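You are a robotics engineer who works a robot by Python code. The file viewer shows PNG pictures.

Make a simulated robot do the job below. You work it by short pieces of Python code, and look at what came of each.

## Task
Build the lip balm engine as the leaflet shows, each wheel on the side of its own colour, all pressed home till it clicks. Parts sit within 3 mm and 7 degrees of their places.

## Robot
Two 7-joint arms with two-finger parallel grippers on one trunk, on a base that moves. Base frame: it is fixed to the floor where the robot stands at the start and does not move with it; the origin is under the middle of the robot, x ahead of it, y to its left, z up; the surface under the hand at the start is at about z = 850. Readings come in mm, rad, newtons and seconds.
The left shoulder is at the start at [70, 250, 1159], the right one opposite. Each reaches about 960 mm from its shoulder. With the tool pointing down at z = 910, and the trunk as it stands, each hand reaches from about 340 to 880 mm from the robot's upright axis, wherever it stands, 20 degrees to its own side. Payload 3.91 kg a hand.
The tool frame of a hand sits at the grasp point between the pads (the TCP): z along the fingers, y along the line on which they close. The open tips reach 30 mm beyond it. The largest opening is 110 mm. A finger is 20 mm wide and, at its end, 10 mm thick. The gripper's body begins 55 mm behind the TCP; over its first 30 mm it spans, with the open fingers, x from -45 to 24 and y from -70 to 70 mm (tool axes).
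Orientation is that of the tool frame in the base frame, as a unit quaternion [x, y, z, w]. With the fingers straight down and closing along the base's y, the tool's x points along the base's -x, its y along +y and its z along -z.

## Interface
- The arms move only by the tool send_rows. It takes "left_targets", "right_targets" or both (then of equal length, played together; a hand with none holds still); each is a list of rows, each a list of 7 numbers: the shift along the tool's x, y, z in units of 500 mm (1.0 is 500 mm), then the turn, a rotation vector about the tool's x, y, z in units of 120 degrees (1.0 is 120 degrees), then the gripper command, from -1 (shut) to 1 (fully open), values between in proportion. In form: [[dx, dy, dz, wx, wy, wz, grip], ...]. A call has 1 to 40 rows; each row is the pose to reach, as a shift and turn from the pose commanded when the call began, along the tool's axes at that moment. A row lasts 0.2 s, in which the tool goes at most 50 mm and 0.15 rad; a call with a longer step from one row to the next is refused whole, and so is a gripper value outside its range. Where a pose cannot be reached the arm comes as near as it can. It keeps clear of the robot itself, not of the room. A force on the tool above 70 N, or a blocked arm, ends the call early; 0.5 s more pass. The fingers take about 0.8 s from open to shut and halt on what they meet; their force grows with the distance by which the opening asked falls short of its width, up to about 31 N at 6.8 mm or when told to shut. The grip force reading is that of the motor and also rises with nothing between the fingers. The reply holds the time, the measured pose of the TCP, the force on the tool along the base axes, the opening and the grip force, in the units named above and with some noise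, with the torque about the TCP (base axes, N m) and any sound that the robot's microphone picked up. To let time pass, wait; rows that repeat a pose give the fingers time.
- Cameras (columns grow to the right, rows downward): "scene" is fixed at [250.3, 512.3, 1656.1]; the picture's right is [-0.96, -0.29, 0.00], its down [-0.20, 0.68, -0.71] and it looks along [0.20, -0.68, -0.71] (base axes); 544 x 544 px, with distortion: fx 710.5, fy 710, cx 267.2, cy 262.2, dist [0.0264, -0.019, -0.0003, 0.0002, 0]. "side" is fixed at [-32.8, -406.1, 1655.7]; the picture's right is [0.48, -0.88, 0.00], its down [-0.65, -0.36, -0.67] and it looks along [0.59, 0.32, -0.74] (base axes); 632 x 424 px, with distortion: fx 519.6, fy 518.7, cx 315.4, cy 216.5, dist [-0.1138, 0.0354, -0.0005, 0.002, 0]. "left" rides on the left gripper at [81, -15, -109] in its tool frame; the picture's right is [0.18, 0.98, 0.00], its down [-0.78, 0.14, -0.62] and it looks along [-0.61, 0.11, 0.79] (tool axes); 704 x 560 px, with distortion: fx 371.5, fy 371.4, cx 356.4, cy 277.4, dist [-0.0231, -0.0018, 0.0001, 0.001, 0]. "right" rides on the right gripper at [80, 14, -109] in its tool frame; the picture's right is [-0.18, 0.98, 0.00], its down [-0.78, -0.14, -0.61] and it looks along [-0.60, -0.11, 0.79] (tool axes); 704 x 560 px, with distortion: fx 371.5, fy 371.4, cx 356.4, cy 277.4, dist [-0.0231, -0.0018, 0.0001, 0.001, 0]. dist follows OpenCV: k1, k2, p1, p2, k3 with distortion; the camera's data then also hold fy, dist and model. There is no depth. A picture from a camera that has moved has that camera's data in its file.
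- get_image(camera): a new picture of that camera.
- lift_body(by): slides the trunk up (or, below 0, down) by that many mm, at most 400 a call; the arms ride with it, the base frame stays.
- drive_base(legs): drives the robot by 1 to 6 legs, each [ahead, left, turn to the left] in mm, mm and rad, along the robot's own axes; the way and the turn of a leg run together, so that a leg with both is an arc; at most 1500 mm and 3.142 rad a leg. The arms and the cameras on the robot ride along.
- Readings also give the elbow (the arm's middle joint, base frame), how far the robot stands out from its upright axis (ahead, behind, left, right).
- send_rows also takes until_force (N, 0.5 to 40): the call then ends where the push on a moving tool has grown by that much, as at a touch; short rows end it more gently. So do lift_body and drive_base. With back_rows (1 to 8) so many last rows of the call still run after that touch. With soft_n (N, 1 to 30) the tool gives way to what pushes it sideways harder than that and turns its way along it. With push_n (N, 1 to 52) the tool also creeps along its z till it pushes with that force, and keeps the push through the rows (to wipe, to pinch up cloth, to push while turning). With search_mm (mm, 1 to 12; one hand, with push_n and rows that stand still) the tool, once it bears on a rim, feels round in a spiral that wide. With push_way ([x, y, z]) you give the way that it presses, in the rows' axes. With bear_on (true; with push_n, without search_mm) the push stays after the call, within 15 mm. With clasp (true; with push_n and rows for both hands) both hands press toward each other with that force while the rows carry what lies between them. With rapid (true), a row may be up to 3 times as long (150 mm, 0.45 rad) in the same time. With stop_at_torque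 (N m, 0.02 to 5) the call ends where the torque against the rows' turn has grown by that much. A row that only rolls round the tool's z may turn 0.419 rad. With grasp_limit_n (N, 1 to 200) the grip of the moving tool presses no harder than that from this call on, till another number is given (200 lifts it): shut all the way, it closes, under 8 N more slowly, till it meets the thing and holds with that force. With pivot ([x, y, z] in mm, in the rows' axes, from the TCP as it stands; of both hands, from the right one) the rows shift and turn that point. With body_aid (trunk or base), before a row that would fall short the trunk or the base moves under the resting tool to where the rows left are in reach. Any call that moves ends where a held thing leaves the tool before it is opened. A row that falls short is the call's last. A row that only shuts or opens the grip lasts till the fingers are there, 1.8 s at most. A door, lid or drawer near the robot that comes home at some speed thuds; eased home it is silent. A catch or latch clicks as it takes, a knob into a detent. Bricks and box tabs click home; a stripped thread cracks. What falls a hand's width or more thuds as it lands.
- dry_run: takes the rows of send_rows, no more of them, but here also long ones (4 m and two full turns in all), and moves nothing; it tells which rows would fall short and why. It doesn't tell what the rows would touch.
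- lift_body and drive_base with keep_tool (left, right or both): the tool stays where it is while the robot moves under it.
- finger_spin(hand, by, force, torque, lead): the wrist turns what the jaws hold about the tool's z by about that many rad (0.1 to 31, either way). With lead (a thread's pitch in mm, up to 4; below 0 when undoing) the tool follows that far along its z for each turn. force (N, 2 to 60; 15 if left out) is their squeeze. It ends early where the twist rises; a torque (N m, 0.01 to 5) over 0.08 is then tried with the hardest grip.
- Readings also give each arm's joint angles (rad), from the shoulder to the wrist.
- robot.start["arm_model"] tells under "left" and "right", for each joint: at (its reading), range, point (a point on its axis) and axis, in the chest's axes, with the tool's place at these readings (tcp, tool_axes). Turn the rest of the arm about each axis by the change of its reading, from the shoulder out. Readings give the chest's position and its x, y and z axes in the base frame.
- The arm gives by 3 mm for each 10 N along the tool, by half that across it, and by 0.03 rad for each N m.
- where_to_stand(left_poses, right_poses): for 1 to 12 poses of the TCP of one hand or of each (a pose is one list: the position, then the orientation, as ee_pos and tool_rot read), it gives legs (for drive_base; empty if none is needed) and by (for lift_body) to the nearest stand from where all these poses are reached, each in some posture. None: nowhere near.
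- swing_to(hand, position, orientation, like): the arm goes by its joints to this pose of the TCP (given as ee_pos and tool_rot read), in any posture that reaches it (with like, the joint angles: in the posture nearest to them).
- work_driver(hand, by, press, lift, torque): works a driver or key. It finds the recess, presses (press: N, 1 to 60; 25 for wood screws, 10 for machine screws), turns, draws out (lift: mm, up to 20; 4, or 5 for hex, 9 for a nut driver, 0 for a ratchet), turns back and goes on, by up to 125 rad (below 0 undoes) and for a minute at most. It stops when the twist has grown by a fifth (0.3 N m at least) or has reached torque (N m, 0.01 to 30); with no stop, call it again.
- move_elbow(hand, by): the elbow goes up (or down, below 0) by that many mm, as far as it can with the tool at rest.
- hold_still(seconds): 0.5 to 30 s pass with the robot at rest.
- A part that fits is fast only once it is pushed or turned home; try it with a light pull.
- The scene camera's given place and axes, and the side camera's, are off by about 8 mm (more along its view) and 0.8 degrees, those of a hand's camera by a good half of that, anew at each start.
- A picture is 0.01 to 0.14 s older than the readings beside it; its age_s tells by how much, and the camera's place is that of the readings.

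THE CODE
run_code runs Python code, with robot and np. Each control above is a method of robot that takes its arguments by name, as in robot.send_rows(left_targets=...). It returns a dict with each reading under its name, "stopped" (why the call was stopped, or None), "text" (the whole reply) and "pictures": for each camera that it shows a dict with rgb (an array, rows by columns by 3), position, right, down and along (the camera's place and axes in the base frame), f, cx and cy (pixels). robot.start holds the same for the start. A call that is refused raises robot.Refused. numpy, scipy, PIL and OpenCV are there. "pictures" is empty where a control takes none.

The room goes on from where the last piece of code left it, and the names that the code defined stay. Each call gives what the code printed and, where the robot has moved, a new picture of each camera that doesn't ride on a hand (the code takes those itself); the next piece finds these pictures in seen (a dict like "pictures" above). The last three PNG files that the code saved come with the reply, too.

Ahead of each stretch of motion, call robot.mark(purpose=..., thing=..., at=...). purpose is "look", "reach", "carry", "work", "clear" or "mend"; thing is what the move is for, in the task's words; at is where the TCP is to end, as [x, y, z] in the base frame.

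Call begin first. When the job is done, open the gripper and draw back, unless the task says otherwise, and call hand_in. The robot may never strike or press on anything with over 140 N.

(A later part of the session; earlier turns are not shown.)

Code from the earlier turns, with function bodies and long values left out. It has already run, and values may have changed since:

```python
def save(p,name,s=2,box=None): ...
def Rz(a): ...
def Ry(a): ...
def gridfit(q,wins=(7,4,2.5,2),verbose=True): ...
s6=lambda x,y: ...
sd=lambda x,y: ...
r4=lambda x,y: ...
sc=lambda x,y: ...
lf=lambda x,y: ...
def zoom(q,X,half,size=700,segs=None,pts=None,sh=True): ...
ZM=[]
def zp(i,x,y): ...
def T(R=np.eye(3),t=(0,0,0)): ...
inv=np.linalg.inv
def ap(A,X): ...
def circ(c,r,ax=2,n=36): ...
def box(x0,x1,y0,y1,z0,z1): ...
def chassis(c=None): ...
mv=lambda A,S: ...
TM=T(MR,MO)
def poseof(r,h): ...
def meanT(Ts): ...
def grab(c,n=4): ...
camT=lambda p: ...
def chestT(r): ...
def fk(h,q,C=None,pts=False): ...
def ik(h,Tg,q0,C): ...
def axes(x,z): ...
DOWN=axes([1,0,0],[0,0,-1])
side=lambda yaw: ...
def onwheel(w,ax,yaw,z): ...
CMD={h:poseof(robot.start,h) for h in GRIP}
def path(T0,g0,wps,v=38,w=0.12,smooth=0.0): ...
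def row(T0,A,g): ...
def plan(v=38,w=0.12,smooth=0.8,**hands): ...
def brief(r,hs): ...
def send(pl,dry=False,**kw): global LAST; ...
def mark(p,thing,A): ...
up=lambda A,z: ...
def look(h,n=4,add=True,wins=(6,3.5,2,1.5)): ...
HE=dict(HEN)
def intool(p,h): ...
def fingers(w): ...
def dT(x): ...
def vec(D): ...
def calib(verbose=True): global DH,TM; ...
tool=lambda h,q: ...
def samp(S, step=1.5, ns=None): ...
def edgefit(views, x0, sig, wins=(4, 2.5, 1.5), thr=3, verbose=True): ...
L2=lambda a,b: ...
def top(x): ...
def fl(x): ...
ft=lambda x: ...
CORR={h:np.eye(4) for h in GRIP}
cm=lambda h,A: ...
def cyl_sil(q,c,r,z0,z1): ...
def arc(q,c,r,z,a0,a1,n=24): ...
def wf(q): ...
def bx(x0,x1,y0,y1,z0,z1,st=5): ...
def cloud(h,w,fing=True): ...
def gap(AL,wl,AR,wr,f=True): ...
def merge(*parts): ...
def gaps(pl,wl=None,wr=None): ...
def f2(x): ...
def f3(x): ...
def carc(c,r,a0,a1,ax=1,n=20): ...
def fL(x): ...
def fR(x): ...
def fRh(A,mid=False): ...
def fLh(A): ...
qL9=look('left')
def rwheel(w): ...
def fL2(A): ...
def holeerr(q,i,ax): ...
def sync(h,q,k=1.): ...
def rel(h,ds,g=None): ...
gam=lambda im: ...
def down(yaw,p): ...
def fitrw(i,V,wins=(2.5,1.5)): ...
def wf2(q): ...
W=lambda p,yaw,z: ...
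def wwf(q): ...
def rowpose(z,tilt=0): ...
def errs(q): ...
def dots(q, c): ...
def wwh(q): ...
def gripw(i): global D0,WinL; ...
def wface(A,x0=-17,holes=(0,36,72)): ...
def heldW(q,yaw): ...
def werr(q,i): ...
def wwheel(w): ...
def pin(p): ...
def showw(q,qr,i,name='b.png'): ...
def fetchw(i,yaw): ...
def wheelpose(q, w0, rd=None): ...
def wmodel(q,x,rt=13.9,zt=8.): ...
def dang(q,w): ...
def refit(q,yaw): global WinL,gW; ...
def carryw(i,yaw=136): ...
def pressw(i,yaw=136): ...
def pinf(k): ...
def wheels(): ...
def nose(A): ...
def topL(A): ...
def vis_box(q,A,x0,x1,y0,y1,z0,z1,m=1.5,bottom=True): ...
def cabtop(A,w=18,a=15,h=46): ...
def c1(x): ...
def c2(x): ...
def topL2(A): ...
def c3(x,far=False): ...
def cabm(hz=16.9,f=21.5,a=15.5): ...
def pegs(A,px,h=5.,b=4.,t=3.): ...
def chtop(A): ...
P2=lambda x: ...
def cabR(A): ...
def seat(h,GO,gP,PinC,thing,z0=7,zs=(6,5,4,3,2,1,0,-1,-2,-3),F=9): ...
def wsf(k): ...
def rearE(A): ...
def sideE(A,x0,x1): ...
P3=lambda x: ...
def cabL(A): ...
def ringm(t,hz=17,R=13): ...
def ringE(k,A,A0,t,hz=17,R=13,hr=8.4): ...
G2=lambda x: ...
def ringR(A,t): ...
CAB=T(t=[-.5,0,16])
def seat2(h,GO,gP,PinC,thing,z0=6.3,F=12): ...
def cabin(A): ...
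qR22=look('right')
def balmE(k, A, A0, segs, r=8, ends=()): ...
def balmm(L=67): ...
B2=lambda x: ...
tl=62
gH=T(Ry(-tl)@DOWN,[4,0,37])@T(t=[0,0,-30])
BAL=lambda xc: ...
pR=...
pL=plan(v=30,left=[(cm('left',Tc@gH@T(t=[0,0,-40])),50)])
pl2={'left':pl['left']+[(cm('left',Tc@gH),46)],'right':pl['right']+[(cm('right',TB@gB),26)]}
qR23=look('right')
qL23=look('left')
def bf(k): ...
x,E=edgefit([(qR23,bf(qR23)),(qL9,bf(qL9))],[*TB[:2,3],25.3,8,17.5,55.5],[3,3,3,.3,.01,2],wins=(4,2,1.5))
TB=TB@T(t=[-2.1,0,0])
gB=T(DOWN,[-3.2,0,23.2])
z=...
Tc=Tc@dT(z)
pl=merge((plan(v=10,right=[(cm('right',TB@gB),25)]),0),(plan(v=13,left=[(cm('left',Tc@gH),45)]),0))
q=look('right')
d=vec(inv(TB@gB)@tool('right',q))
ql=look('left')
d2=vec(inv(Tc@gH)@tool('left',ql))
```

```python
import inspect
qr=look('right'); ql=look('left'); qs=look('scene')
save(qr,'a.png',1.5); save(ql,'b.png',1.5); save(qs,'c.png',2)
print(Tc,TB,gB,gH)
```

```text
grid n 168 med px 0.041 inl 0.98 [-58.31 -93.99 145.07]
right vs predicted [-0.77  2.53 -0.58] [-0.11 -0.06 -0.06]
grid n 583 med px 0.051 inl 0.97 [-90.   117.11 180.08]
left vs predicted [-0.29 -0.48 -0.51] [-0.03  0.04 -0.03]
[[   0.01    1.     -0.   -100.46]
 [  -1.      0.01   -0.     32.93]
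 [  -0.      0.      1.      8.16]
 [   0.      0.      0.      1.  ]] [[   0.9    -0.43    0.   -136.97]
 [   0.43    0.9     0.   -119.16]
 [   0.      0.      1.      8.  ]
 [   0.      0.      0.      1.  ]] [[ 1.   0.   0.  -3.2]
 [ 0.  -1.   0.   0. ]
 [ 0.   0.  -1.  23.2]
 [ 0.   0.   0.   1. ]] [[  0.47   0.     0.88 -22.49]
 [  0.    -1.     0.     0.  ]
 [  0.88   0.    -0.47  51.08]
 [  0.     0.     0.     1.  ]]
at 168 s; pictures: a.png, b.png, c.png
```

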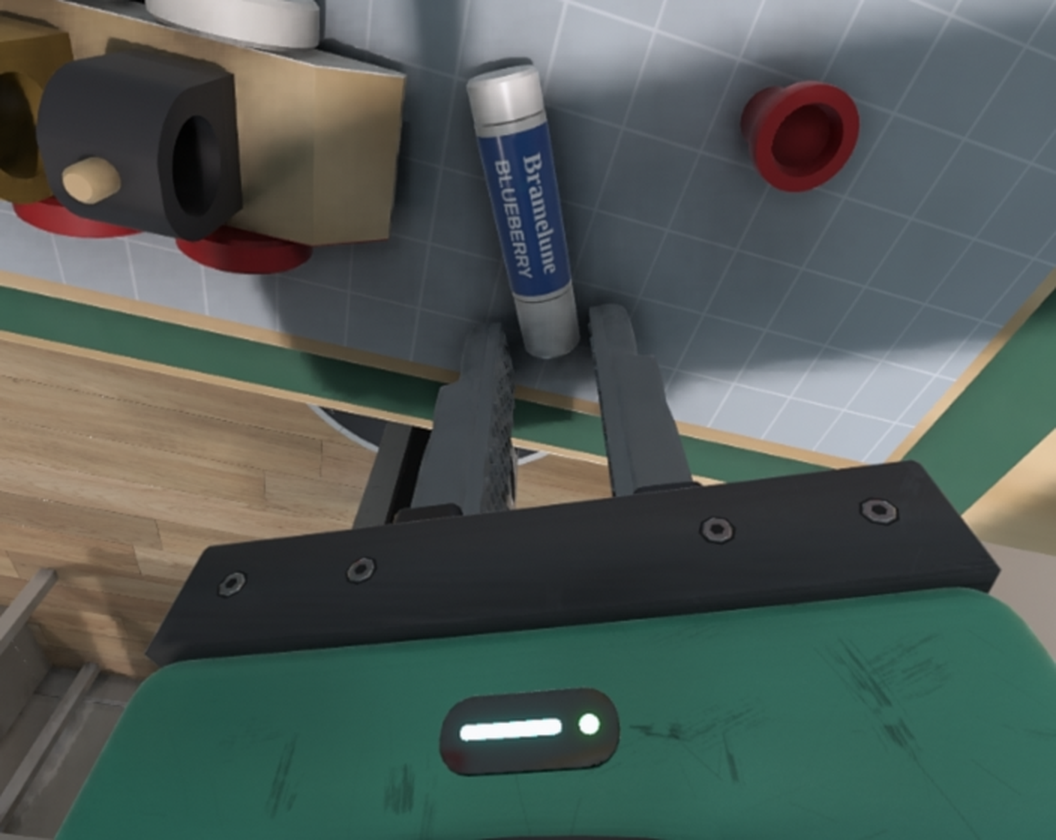

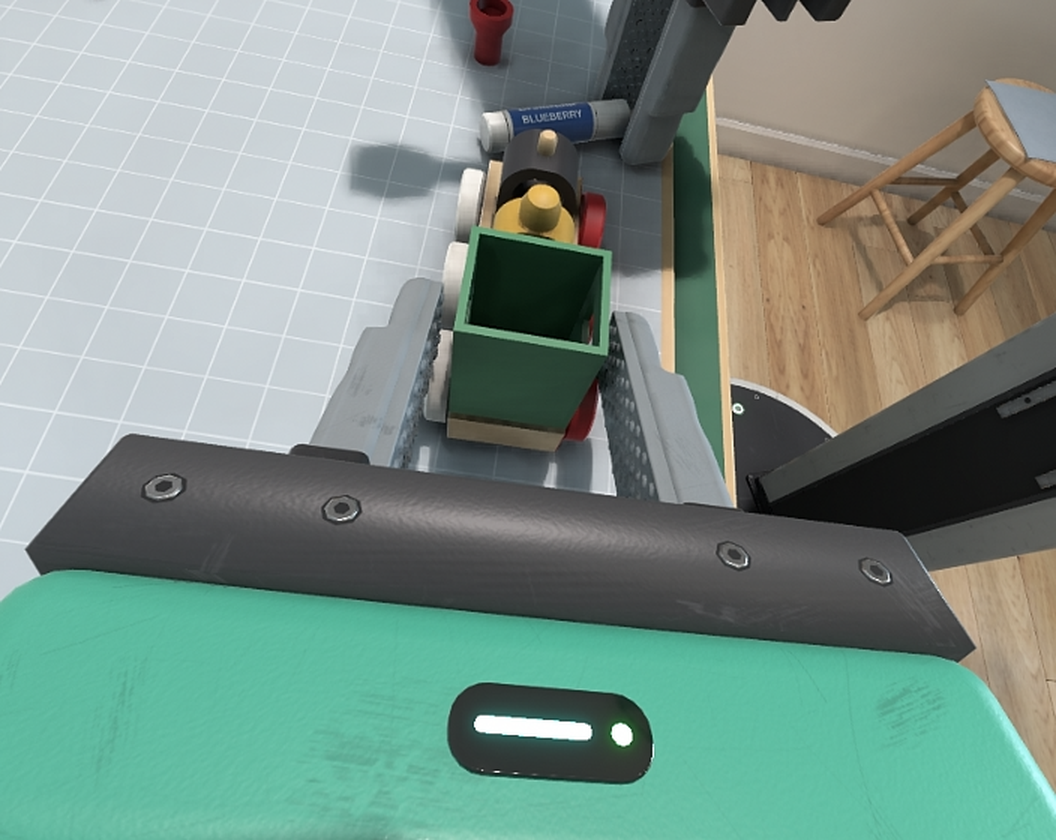

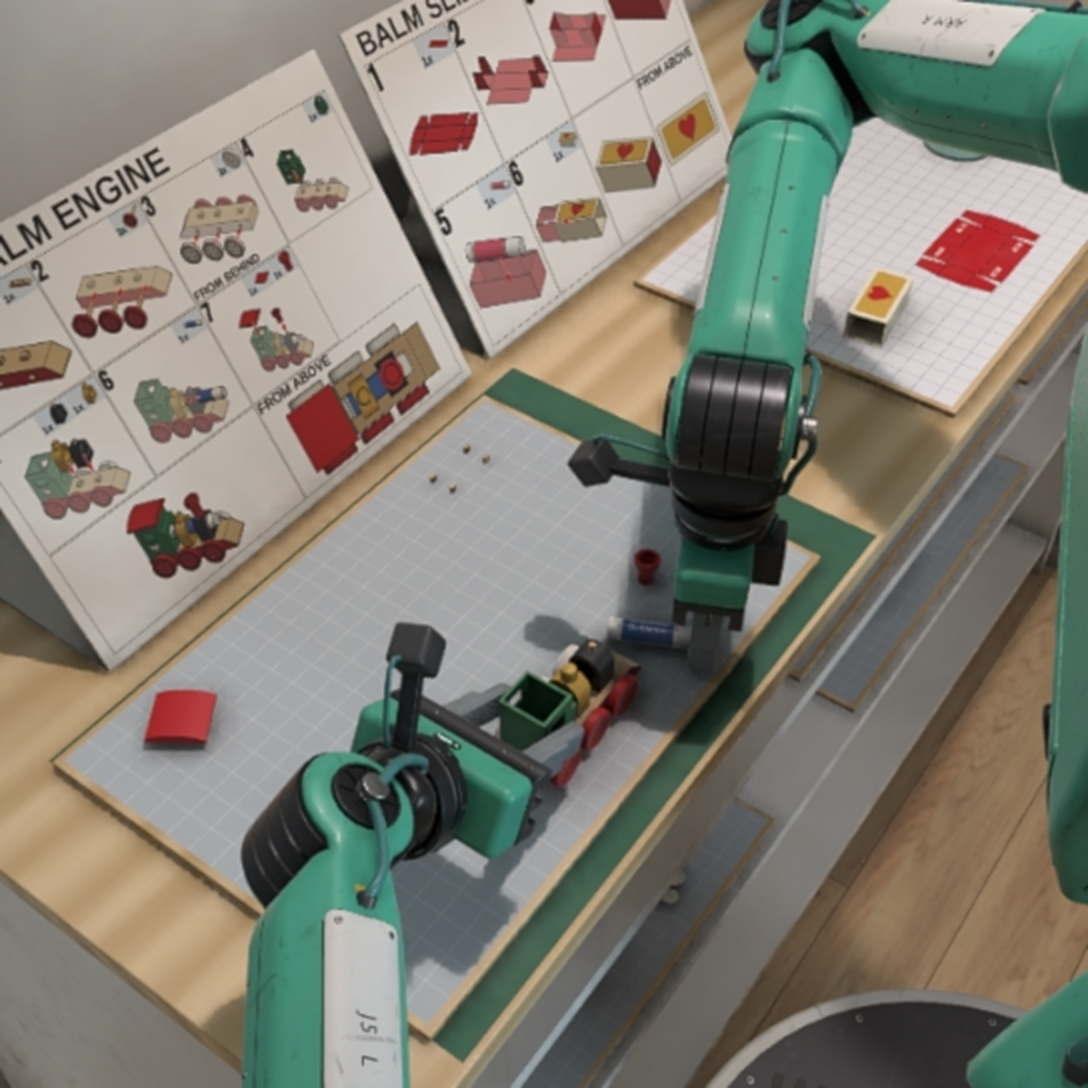

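```python
mark('reach','lip balm',CMD['right'])
r=send({'right':[(CMD['right'],0.)],'left':[(CMD['left'],0.)]})
qr=look('right'); ql=look('left')
x,pts=edgefit([(qr,lambda x:balmE(qr,TB@dT([x[0],x[1],x[2],0,x[3],x[4]]),None,[(22,56)],8,[(19.6,8,0),(57.4,8,0)])),
               (ql,lambda x:balmE(ql,TB@dT([x[0],x[1],x[2],0,x[3],x[4]]),None,[(22,34)],8,[(19.6,8,0),(57.4,8,0)]))],[0]*5,[3,3,1,3,5],wins=(6,4,2.5,1.5))
TB1=TB@dT([x[0],x[1],x[2],0,x[3],x[4]])
print(vec(inv(TB1@gB)@tool('right',qr)))
x2,p2=edgefit([(ql,lambda x:rearE(Tc@dT(x))+cabin(Tc@dT(x)))],[0]*6,[2,2,.5,1,1,2])
print(vec(inv(Tc@dT(x2)@gH)@tool('left',ql)))
ZM.clear()
save(np.hstack([zoom(qr,ap(TB1,[30,0,0]),50,700,segs=mv(TB1,balmm()),pts=pts[0]),zoom(ql,ap(Tc,[0,0,40]),55,700,segs=mv(Tc@dT(x2)@CAB,cabm()),pts=p2[0])]),'a.png',1)
save(qr,'b.png',1.5)
```

```text
t 168.9 stopped: None {'left_mean force': [-0.1, 0.34, 0.79], 'right_mean force': [-0.06, -0.31, 0.06], "left joints allow a turn about the tool's z of": [1.92, -5.585], "right joints allow a turn about the tool's z of": [1.92, -4.887]}
  right mat [-139.66 -119.98   30.59] F [0.4, 0.5, -0.7] Tq [-0.03, 0.01, 0.03] w 14.5 gf 21.3 err [ 0.24 -0.69 -0.72] [-0.35  0.19  0.08]
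  left mat [-100.8    55.7    59.99] F [0.2, 0.7, 3.3] Tq [-0.01, -0.05, -0.01] w 35.6 gf 21.3 err [ 0.66  0.56 -0.18] [ 0.2   0.26 -0.19]
grid n 176 med px 0.052 inl 0.97 [-58.18 -92.87 144.87]
right vs predicted [-1.94  2.51  1.34] [-0.01 -0.03 -0.04]
grid n 593 med px 0.049 inl 0.98 [-90.07 117.78 180.17]
left vs predicted [ 0.42 -0.49 -0.72] [-0.07 -0.    0.01]
fit [ 0.68  1.36  0.32  0.02 -0.48] sd [0.09 0.13 0.19 0.32 0.18] n [68, 35] med 0.22
[-0.27  0.29  0.17 -0.46 -0.14 -0.75]
fit [-0.59 -0.27  0.87 -0.06 -0.15 -0.13] sd [0.07 0.14 0.13 0.14 0.06 0.16] n [131] med 0.11
[ 0.5   0.08 -0.22  0.17 -0.13 -0.3 ]
at 169 s; pictures: scene, side, a.png, b.png
```

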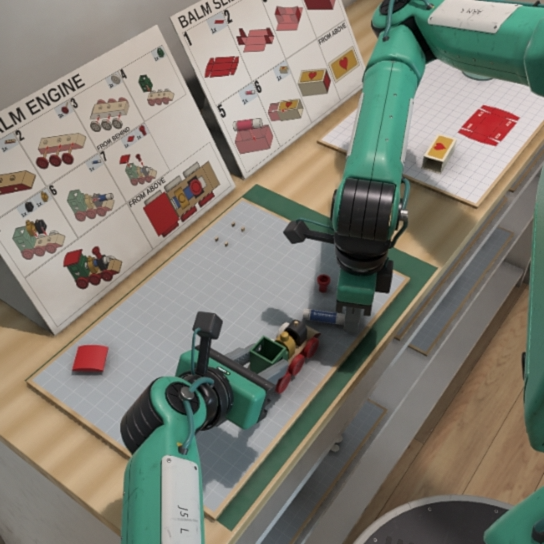

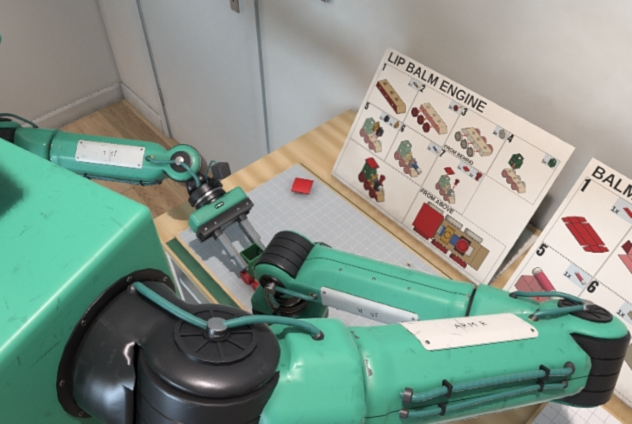

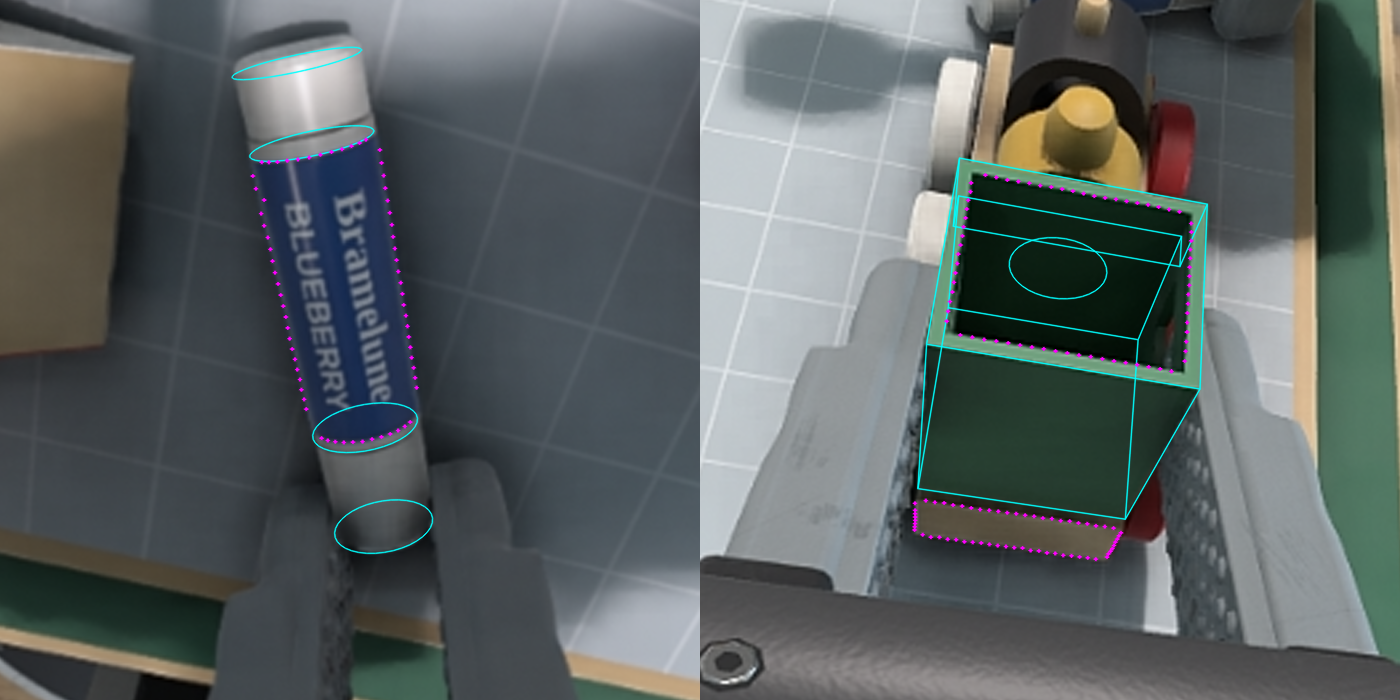

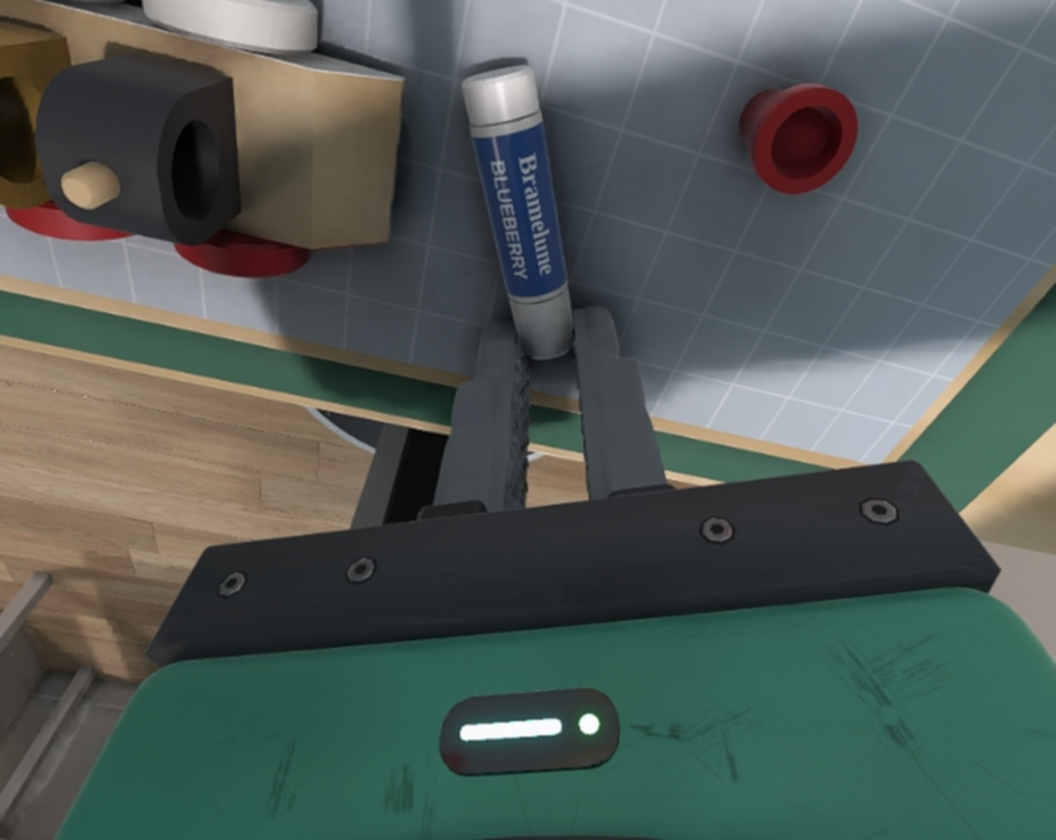

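```python
Tc1=Tc@dT(x2)
PinB=inv(camT(qr))@TB1
RB=T(t=[66,0,16]); RG=T(t=[38,0,16])
qrB,qlB=qr,ql
def eng(A): return mv(A@RB,ringm(9))+mv(A@RG,ringm(7))+mv(A,chassis())
ZM.clear()
save(np.hstack([gam(zoom(qr,ap(Tc1,[70,0,25]),42,800,segs=eng(Tc1))),gam(zoom(qr,ap(Tc1,[70,0,25]),42,800))]),'a.png',1)
save(np.hstack([gam(zoom(ql,ap(Tc1,[55,0,35]),35,800,segs=eng(Tc1))),gam(zoom(ql,ap(Tc1,[55,0,35]),35,800))]),'b.png',1)
```

```text
at 169 s; pictures: a.png, b.png
```

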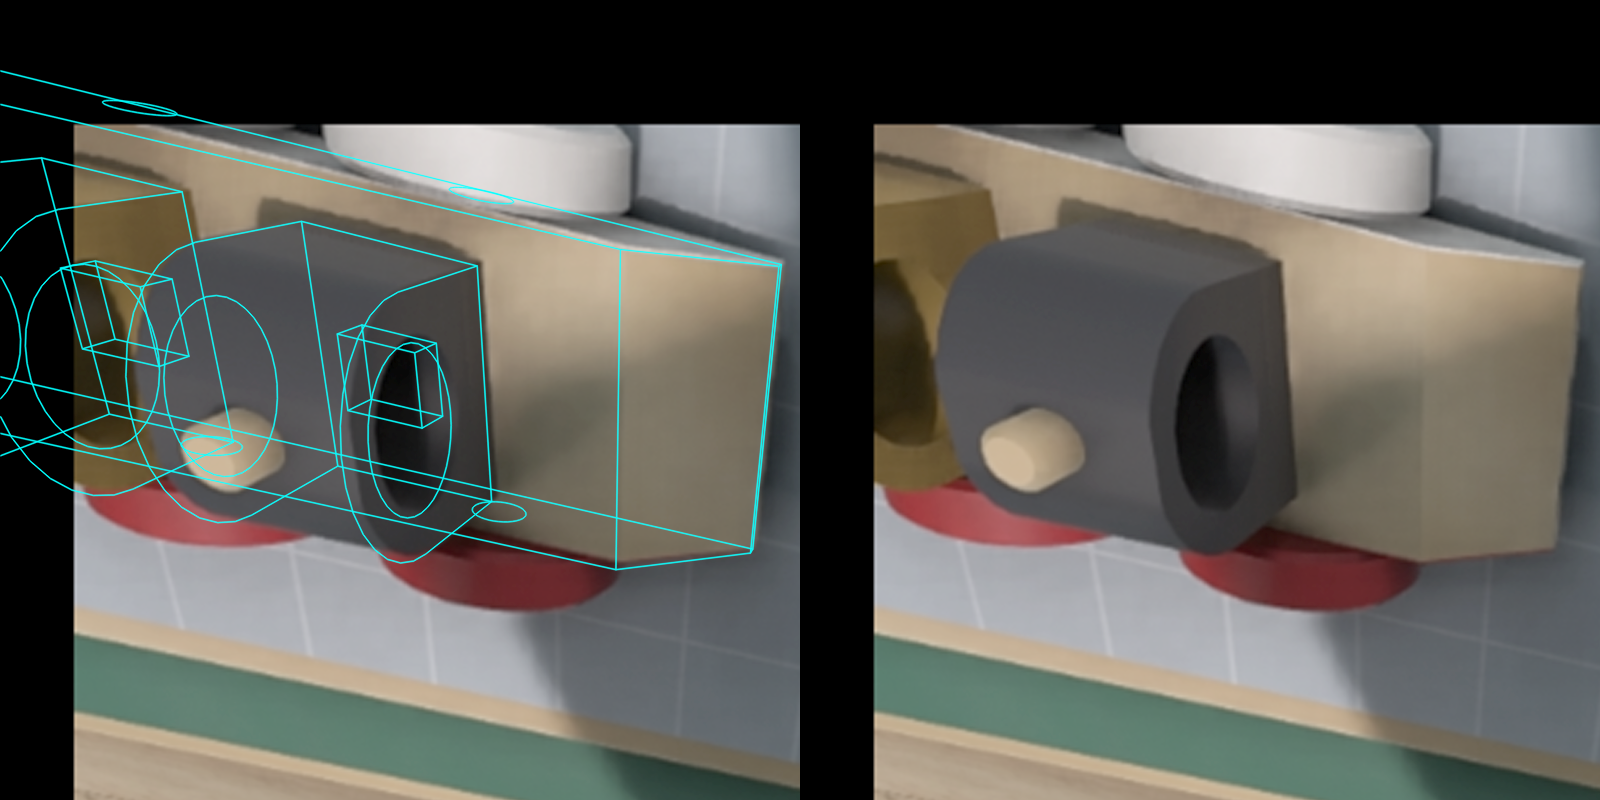

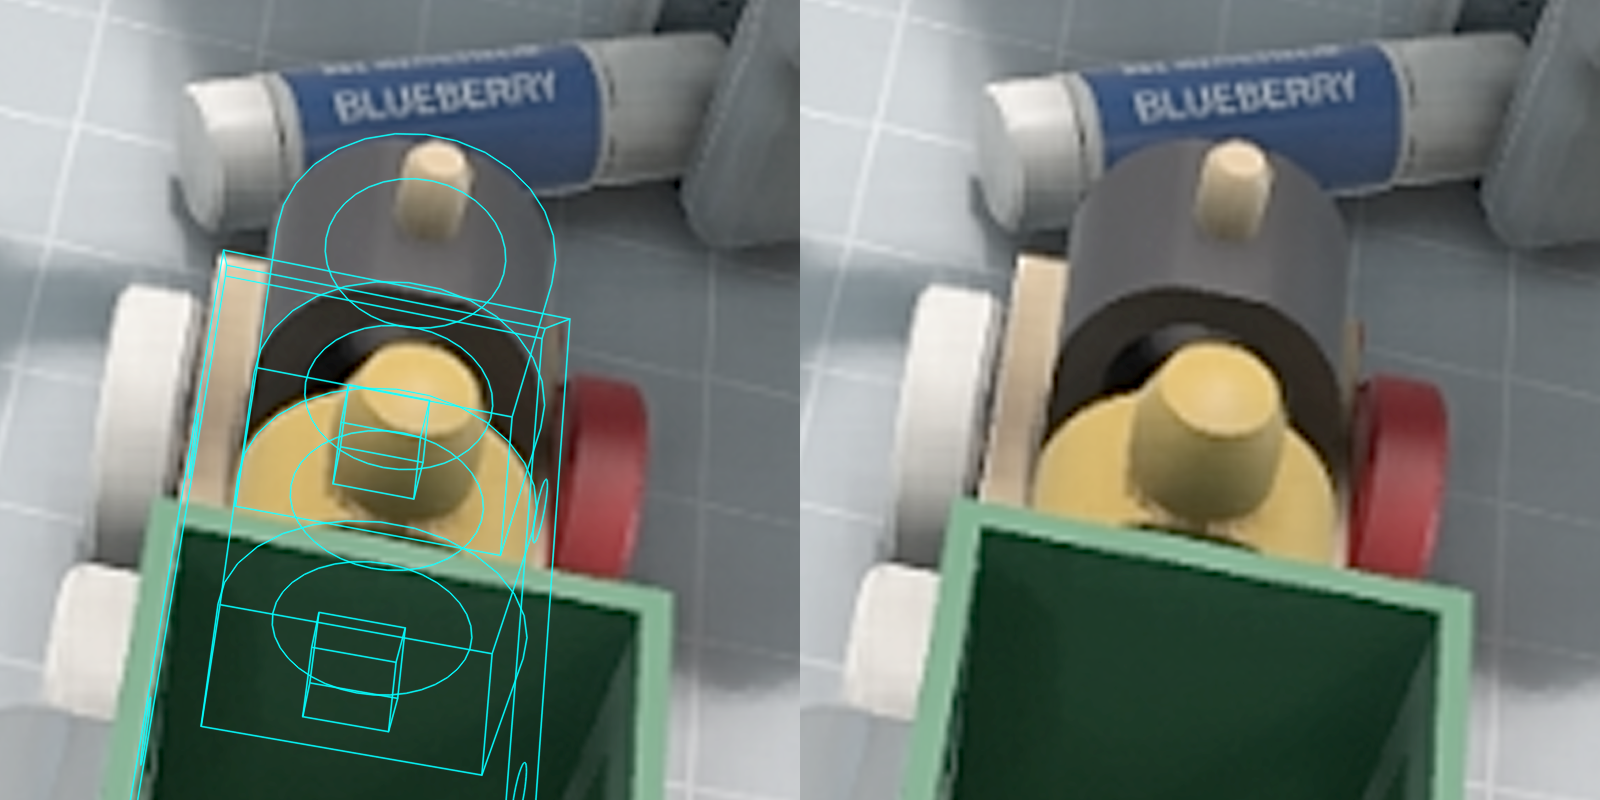

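```python
def frontE(A,hz=17,R=13,rh=8.4): return mv(A@RB,[circ([9,0,hz],rh,0),carc([9,0,hz],R,0,180,0,16),L2([9,R,1],[9,R,hz]),L2([9,-R,1],[9,-R,hz]),L2([9,-12,0],[9,12,0]),carc([-9,0,hz],R,10,100,0,16)])+mv(A,[L2([88,-17,16],[88,17,16])])
def leftE(A,hz=17,R=13): return mv(A@RB,[carc([9,0,hz],R,10,65,0,10),carc([9,0,hz],R,115,170,0,10),carc([-9,0,hz],R,20,160,0,16)])+mv(A@RG,[carc([7,0,hz],R,15,60,0,10),carc([7,0,hz],R,120,165,0,10)])
x3,p3=edgefit([(ql,lambda x:rearE(Tc@dT(x))+cabin(Tc@dT(x))+leftE(Tc@dT(x),x[6],x[7])),(qr,lambda x:frontE(Tc@dT(x),x[6],x[7],x[8]))],[-.5,-.2,.3,0,0,0,17,13,8.4],[2,2,2,2,2,2,.3,.3,.3])
Tc1=Tc@dT(x3)
ZM.clear()
save(np.hstack([gam(zoom(qr,ap(Tc1,[70,0,25]),42,800,segs=eng(Tc1),pts=p3[1])),gam(zoom(ql,ap(Tc1,[25,0,35]),55,800,segs=eng(Tc1),pts=p3[0]))]),'a.png',1)
print(ap(Tc1,[75,0,16+x3[6]]),ap(Tc1,[20,0,33]),ap(Tc,[75,0,33]))
```

```text
fit [-0.36 -0.15  0.24  0.14  0.06  0.13 16.99 13.05  8.6 ] sd [0.04 0.08 0.04 0.11 0.06 0.04 0.08 0.03 0.04] n [177, 92] med 0.18
[-99.48 -41.74  41.31] [-100.36   13.25   41.38] [-99.42 -42.06  41.16]
at 169 s; pictures: a.png
```

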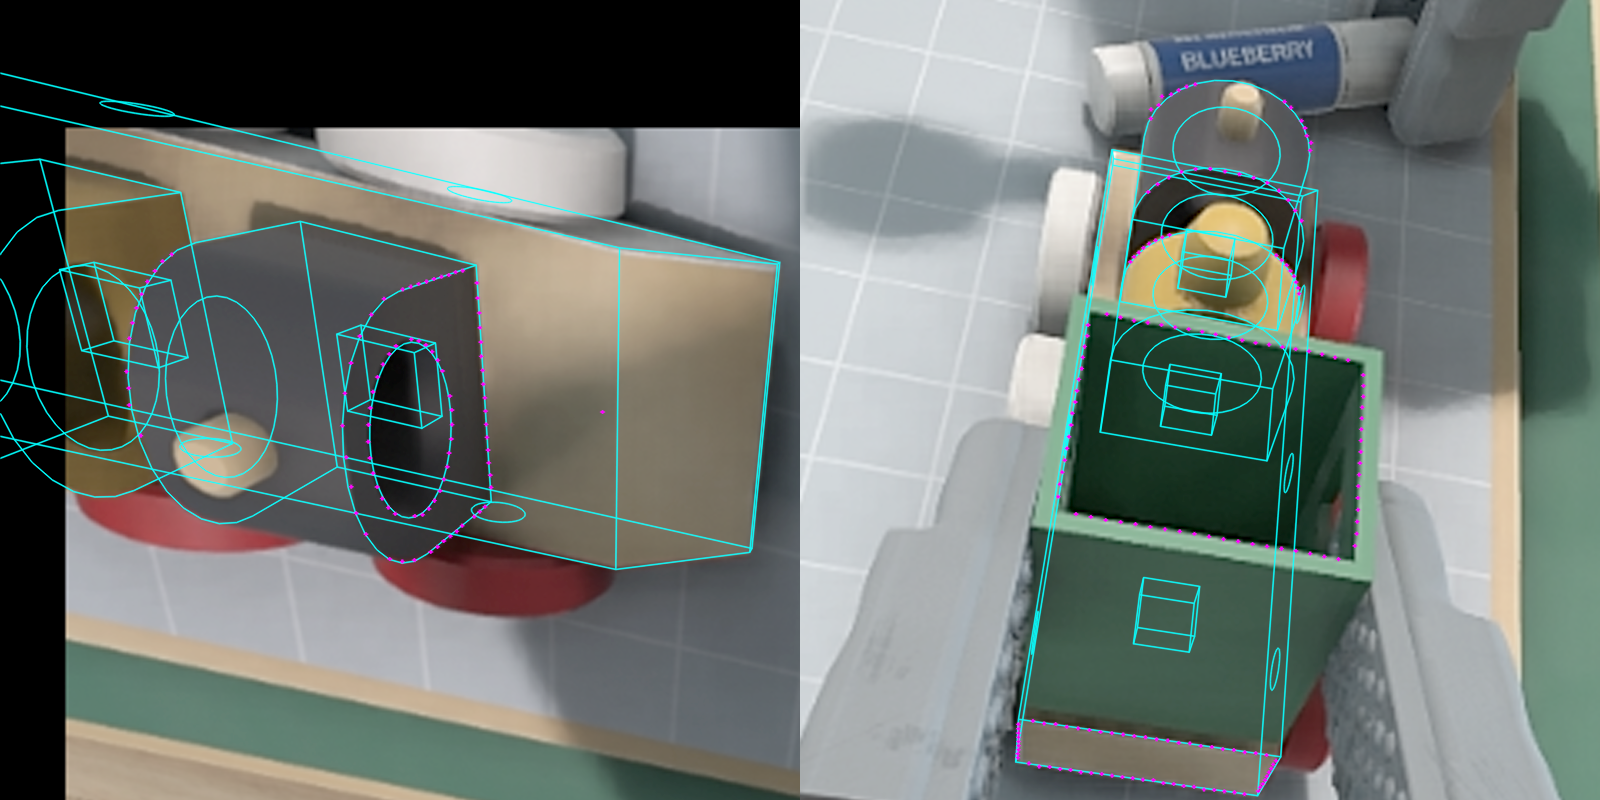

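```python
Tc=Tc1
sync('right',qr,.7)
gBa=inv(HE['right']@PinB)
BAL=lambda xc:Tc@T(Rz(180),[xc,0,33])
goal=cm('right',BAL(148)@gBa)
p0=rel('right',[[0,0,4]])
mid=up(CMD['right'],0); 
w1=T(t=TM[:3,:3]@np.array([0,0,34.]))@CMD['right']
f,L=path(CMD['right'],0,[(goal,None)],38,.12,0)
w1=T(t=TM[:3,:3]@np.array([0,0,32.]))@f(0.15)[0]
keep=CMD['right'].copy(); CMD['right']=p0['right'][0][0]
pl=plan(v=20,w=.12,right=[(w1,None),(goal,None)]); CMD['right']=keep
pl={'right':p0['right']+pl['right']}
for A,g in pl['right']:
    B=inv(TM)@A@inv(CORR['right'])@inv(gBa); print(ap(inv(Tc),ap(B,[0,0,0])),ap(inv(Tc),ap(B,[67,0,0])))
gaps(pl,36,15); send(pl,dry=True)
```

```text
right corr [-0.04 -0.36 -0.01  0.31  0.21  0.16]
[150.62 -38.73   4.13] [123.37  22.48   3.98]
[150.43 -36.94  13.79] [120.11  22.81  13.65]
[150.06 -33.31  30.43] [113.86  23.07  30.32]
[149.68 -29.44  36.63] [107.27  22.42  36.54]
[149.33 -25.44  36.18] [101.1   21.07  36.11]
[149.01 -21.46  35.69] [95.64 19.05 35.63]
[148.73 -17.52  35.2 ] [90.96 16.42 35.16]
[148.49 -13.6   34.71] [87.13 13.3  34.69]
[148.29  -9.7   34.22] [84.19  9.79 34.21]
[148.14  -5.81  33.73] [82.19  5.99 33.73]
[148.03  -1.94  33.24] [81.15  2.02 33.24]
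[148.   0.  33.] [81.  0. 33.]
gaps [85, 90, 101, 107, 110, 109, 103, 98, 95, 93, 92, 93]
every row is in reach
at 169 s; pictures: scene, side
```

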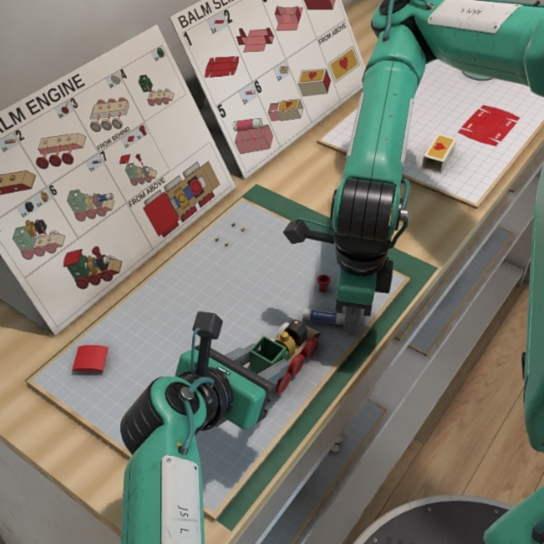

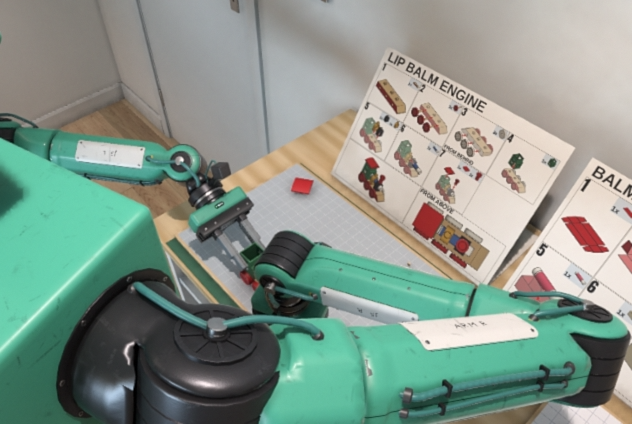

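```python
mark('carry','lip balm',goal)
r=send(pl)
qr=look('right'); ql=look('left')
Bp=camT(qr)@PinB
print('pred vs goal',vec(inv(BAL(148))@Bp))
ZM.clear()
save(np.hstack([gam(zoom(qr,ap(Bp,[50,0,0]),50,800,segs=mv(Bp,balmm())+mv(Tc@RB,ringm(9)))),gam(zoom(ql,ap(Bp,[40,0,0]),50,800,segs=mv(Bp,balmm())+mv(Tc@RB,ringm(9))))]),'a.png',1)
save(qr,'b.png',1.5)
```

```text
t 171.7 stopped: None {"right joints allow a turn about the tool's z of": [2.793, -3.491]}
  right mat [ -98.51 -118.85   64.39] F [1.3, 0.1, 0.0] Tq [-0.02, 0.03, -0.02] w 14.5 gf 21.1 err [-0.31 -0.51  0.12] [-0.02 -0.1   0.07]
grid n 414 med px 0.051 inl 0.99 [-88.42 -34.21 178.91]
right vs predicted [-0.05  0.88 -0.45] [-0.05 -0.14  0.04]
grid n 619 med px 0.052 inl 0.98 [-89.93 117.71 180.13]
left vs predicted [ 0.43 -0.5  -0.76] [-0.07  0.    0.01]
pred vs goal [-0.75  0.19  0.71  0.33 -0.23 -0.06]
at 172 s; pictures: scene, side, a.png, b.png
```

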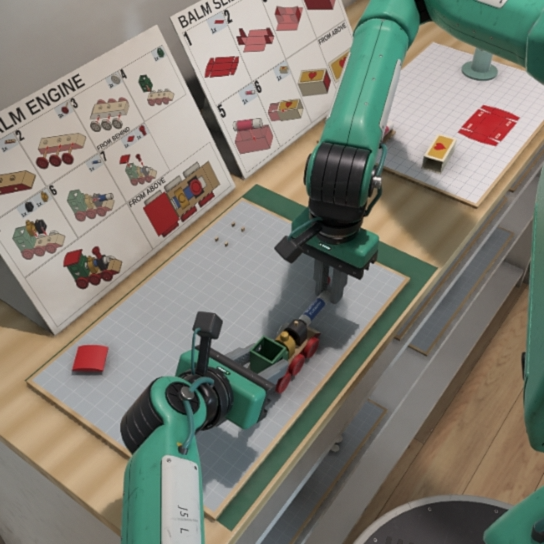

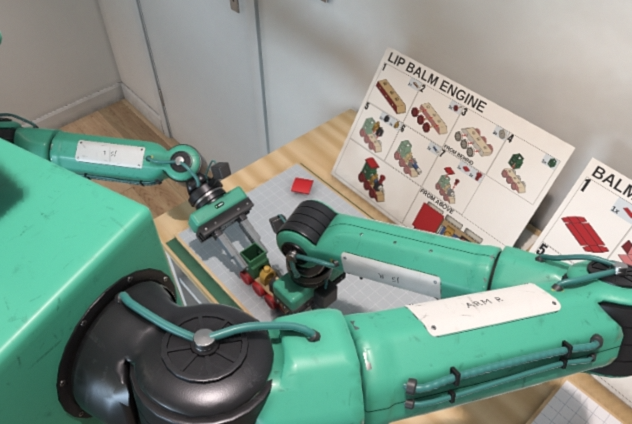

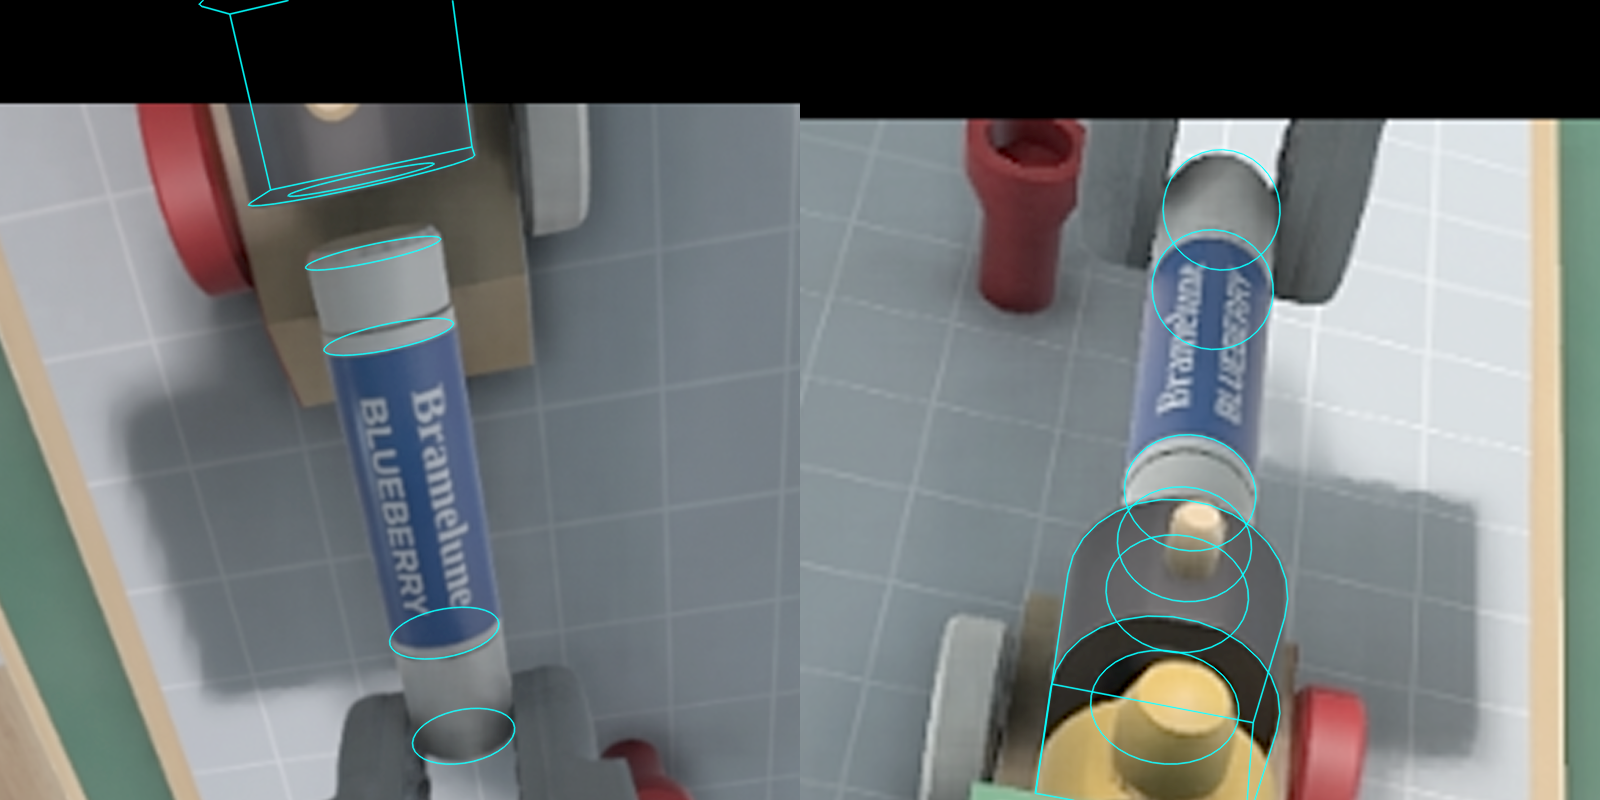

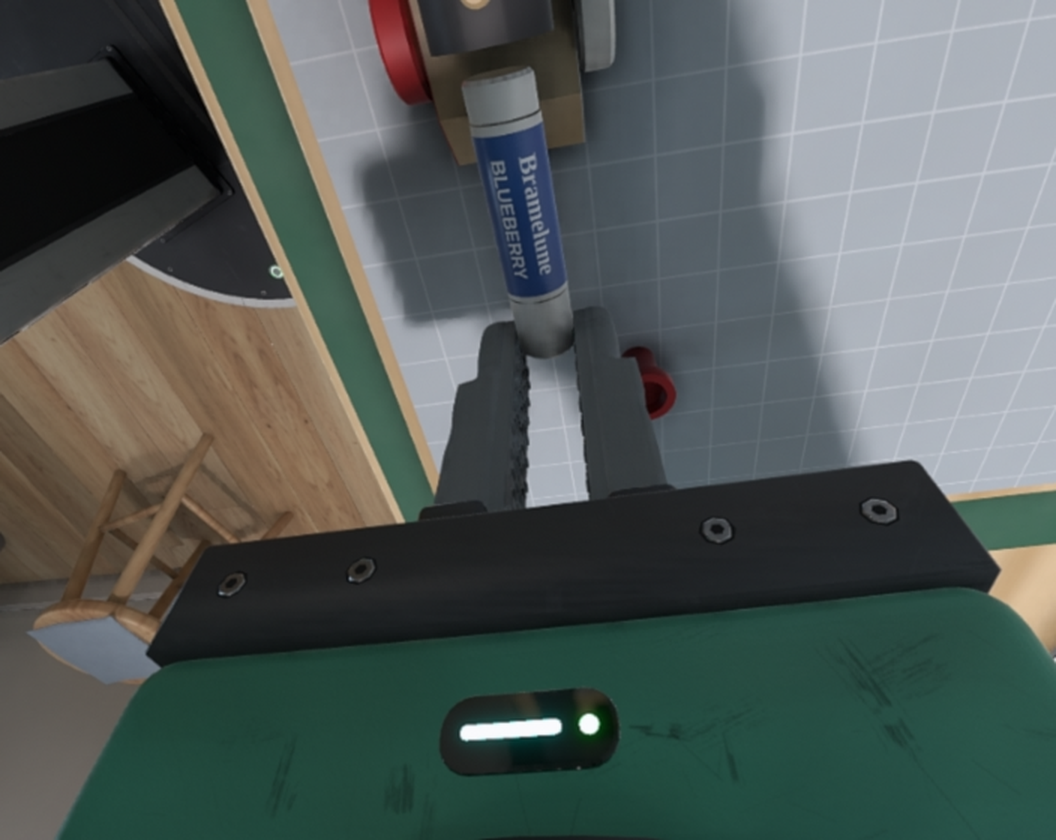

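```python
D5=lambda x:dT([x[0],x[1],x[2],0,x[3],x[4]])
x,pts=edgefit([(qr,lambda x:balmE(qr,Bp@D5(x),None,[(22,56)],x[5],[(x[6],x[5],0),(57.4,x[5],0)])),
               (ql,lambda x:balmE(ql,Bp@D5(x),None,[(22,56)],x[5],[(x[6],x[5],0),(57.4,x[5],0)]))],[0]*5+[8,19.6],[3,3,2,3,5,.3,.5],wins=(3,2.5,1.5))
B2=Bp@D5(x)
print('cap',ap(inv(Tc),ap(B2,[0,0,0])),'base',ap(inv(Tc),ap(B2,[67,0,0])))
xx,_=edgefit([(qr,lambda x:balmE(qr,Bp@D5(x),None,[(22,56)],x[5],[(x[6],x[5],0),(57.4,x[5],0)])),
               (ql,lambda x:balmE(ql,Bp@D5(x),None,[(22,56)],x[5],[(x[6],x[5],0),(57.4,x[5],0)])),
               (qrB,lambda x:balmE(qrB,TB1@D5(x),None,[(22,56)],x[5],[(x[6],x[5],0),(57.4,x[5],0)])),
               (qlB,lambda x:balmE(qlB,TB1@D5(x),None,[(22,28)],x[5],[(x[6],x[5],0),(57.4,x[5],0)])+[mv(TB1@D5(x),[s])[0] for s in []])],[0]*5+[8,19.6],[3,3,2,3,5,.3,.5],wins=(3,2.5,1.5))
B3=Bp@D5(xx)
print('cap',ap(inv(Tc),ap(B3,[0,0,0])),'base',ap(inv(Tc),ap(B3,[67,0,0])),'on mat z',ap(TB1@D5(xx),[[0,0,0],[67,0,0]])[:,2])
print('on mat z with 2-view',ap(TB1@D5(x),[[0,0,0],[67,0,0]])[:,2])
x4,_=edgefit([(ql,lambda x:rearE(Tc@dT(x))+cabin(Tc@dT(x))+leftE(Tc@dT(x))[2:])],[0]*6,[1,1,.2,.5,.3,1])
x5,_=edgefit([(qlB,lambda x:rearE(Tc@dT(x))+cabin(Tc@dT(x))+leftE(Tc@dT(x))[2:])],[0]*6,[1,1,.2,.5,.3,1])
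```

```text
fit [-0.05 -0.67 -0.17  0.14  0.35  8.   19.51] sd [0.07 0.1  0.25 0.29 0.14 0.03 0.12] n [66, 68] med 0.20
cap [148.8    0.48  33.54] base [81.8   0.13 33.64]
fit [-0.01 -0.47 -0.45 -0.02  0.38  8.22 19.49] sd [0.05 0.07 0.16 0.22 0.1  0.03 0.07] n [67, 67, 68, 29] med 0.16
cap [148.76   0.28  33.27] base [81.76 -0.09 33.56] on mat z [7.87 7.87]
on mat z with 2-view [8.14 7.95]
fit [ 0.02  0.13  0.21 -0.01 -0.08 -0.07] sd [0.06 0.09 0.09 0.1  0.05 0.08] n [162] med 0.17
fit [-0.11  0.09  0.23  0.06 -0.07 -0.1 ] sd [0.06 0.1  0.09 0.11 0.05 0.08] n [161] med 0.16
at 172 s; pictures: none, as the robot has not moved
```

```python
B4=Bp@D5((x+xx)/2); PinB=inv(camT(qr))@B4; gBa=inv(HE['right']@PinB)
sync('right',qr,1.)
xs=[146,143,141,138,133,128,123,119,115,112,108,103,98,93,90,88,86,84.5,83.2,82.2]
pl={'right':[(cm('right',BAL(a)@gBa),0.) for a in xs]}
gaps(pl,36,15); send(pl,dry=True)
mark('work','lip balm',pl['right'][-1][0])
r=send(pl,until_force=9)
print(r['text'])
qr=look('right'); ql=look('left')
Bp=camT(qr)@PinB
print('cap',ap(inv(Tc),ap(Bp,[0,0,0])),'base',ap(inv(Tc),ap(Bp,[67,0,0])))
ZM.clear()
save(np.hstack([gam(zoom(qr,ap(Bp,[35,0,0]),50,800,segs=mv(Bp,balmm())+mv(Tc@RB,ringm(9)))),gam(zoom(ql,ap(Bp,[40,0,0]),50,800,segs=mv(Bp,balmm())+mv(Tc@RB,ringm(9))))]),'a.png',1)
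save(qr,'b.png',1.5)
```

```text
right corr [ 0.8  -0.29  0.69 -0.01 -0.02  0.11]
gaps [90, 87, 85, 82, 77, 72, 67, 63, 59, 56, 52, 47, 42, 37, 34, 32, 30, 28, 27, 26]
every row is in reach
t 175.9 stopped: None {"right joints allow a turn about the tool's z of": [2.967, -3.491]}
  right mat [-99.   -53.29  63.99] F [-1.4, -3.0, 0.5] Tq [-0.07, 0.07, 0.03] w 14.5 gf 21.0 err [ 0.36 -1.88  0.04] [-0.33  0.16 -0.2 ]
t: 175.9
left_ee_pos: [423.7, -10.3, 918.2]
left_tool_rot: [-0.503, 0.693, -0.3, -0.42]
left_ft_force: [0.2, 0.8, 2.4]
left_wrist_torque: [-0.05, 0.02, 0.05]
left_width: 35.6
left_grasp_force: 21.4
left_joint angles: [0.838, 0.667, -1.353, 1.876, -1.236, 0.805, -1.161]
left_elbow: [312.7, 484.4, 1048.2]
right_ee_pos: [389.1, -113.5, 922.2]
right_tool_rot: [0.811, 0.585, 0.0, 0.006]
right_ft_force: [-1.4, -3.0, 0.5]
right_wrist_torque: [-0.07, 0.07, 0.03]
right_width: 14.5
right_grasp_force: 21.0
right_joint angles: [1.374, 0.639, -1.838, 2.236, -1.948, 1.384, 0.405]
right_elbow: [394.3, -473.9, 1194.8]
right joints allow a turn about the tool's z of: [2.967, -3.491]
trunk travel left (down, up): [-699.0, 241.0]
robot x, y, heading: [-1.3, 1.8, 0.002]
stands out: [540.0, 290.0, 557.0, 549.0]
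chest position: [3.6, 0.2, 1262.7]
chest axes: [[1.0, 0.0, -0.0033], [0.0, 1.0, 0.0001], [0.0033, -0.0001, 1.0]]
grid n 394 med px 0.062 inl 0.96 [-90.2   32.59 177.14]
right vs predicted [-2.06  0.12 -0.87] [0.05 0.03 0.05]
grid n 576 med px 0.053 inl 0.97 [-90.05 117.66 180.14]
left vs predicted [ 0.41 -0.51 -0.75] [-0.07 -0.    0.02]
cap [83.17 -0.14 32.27] base [16.17 -0.08 31.85]
at 176 s; pictures: scene, side, a.png, b.png
```

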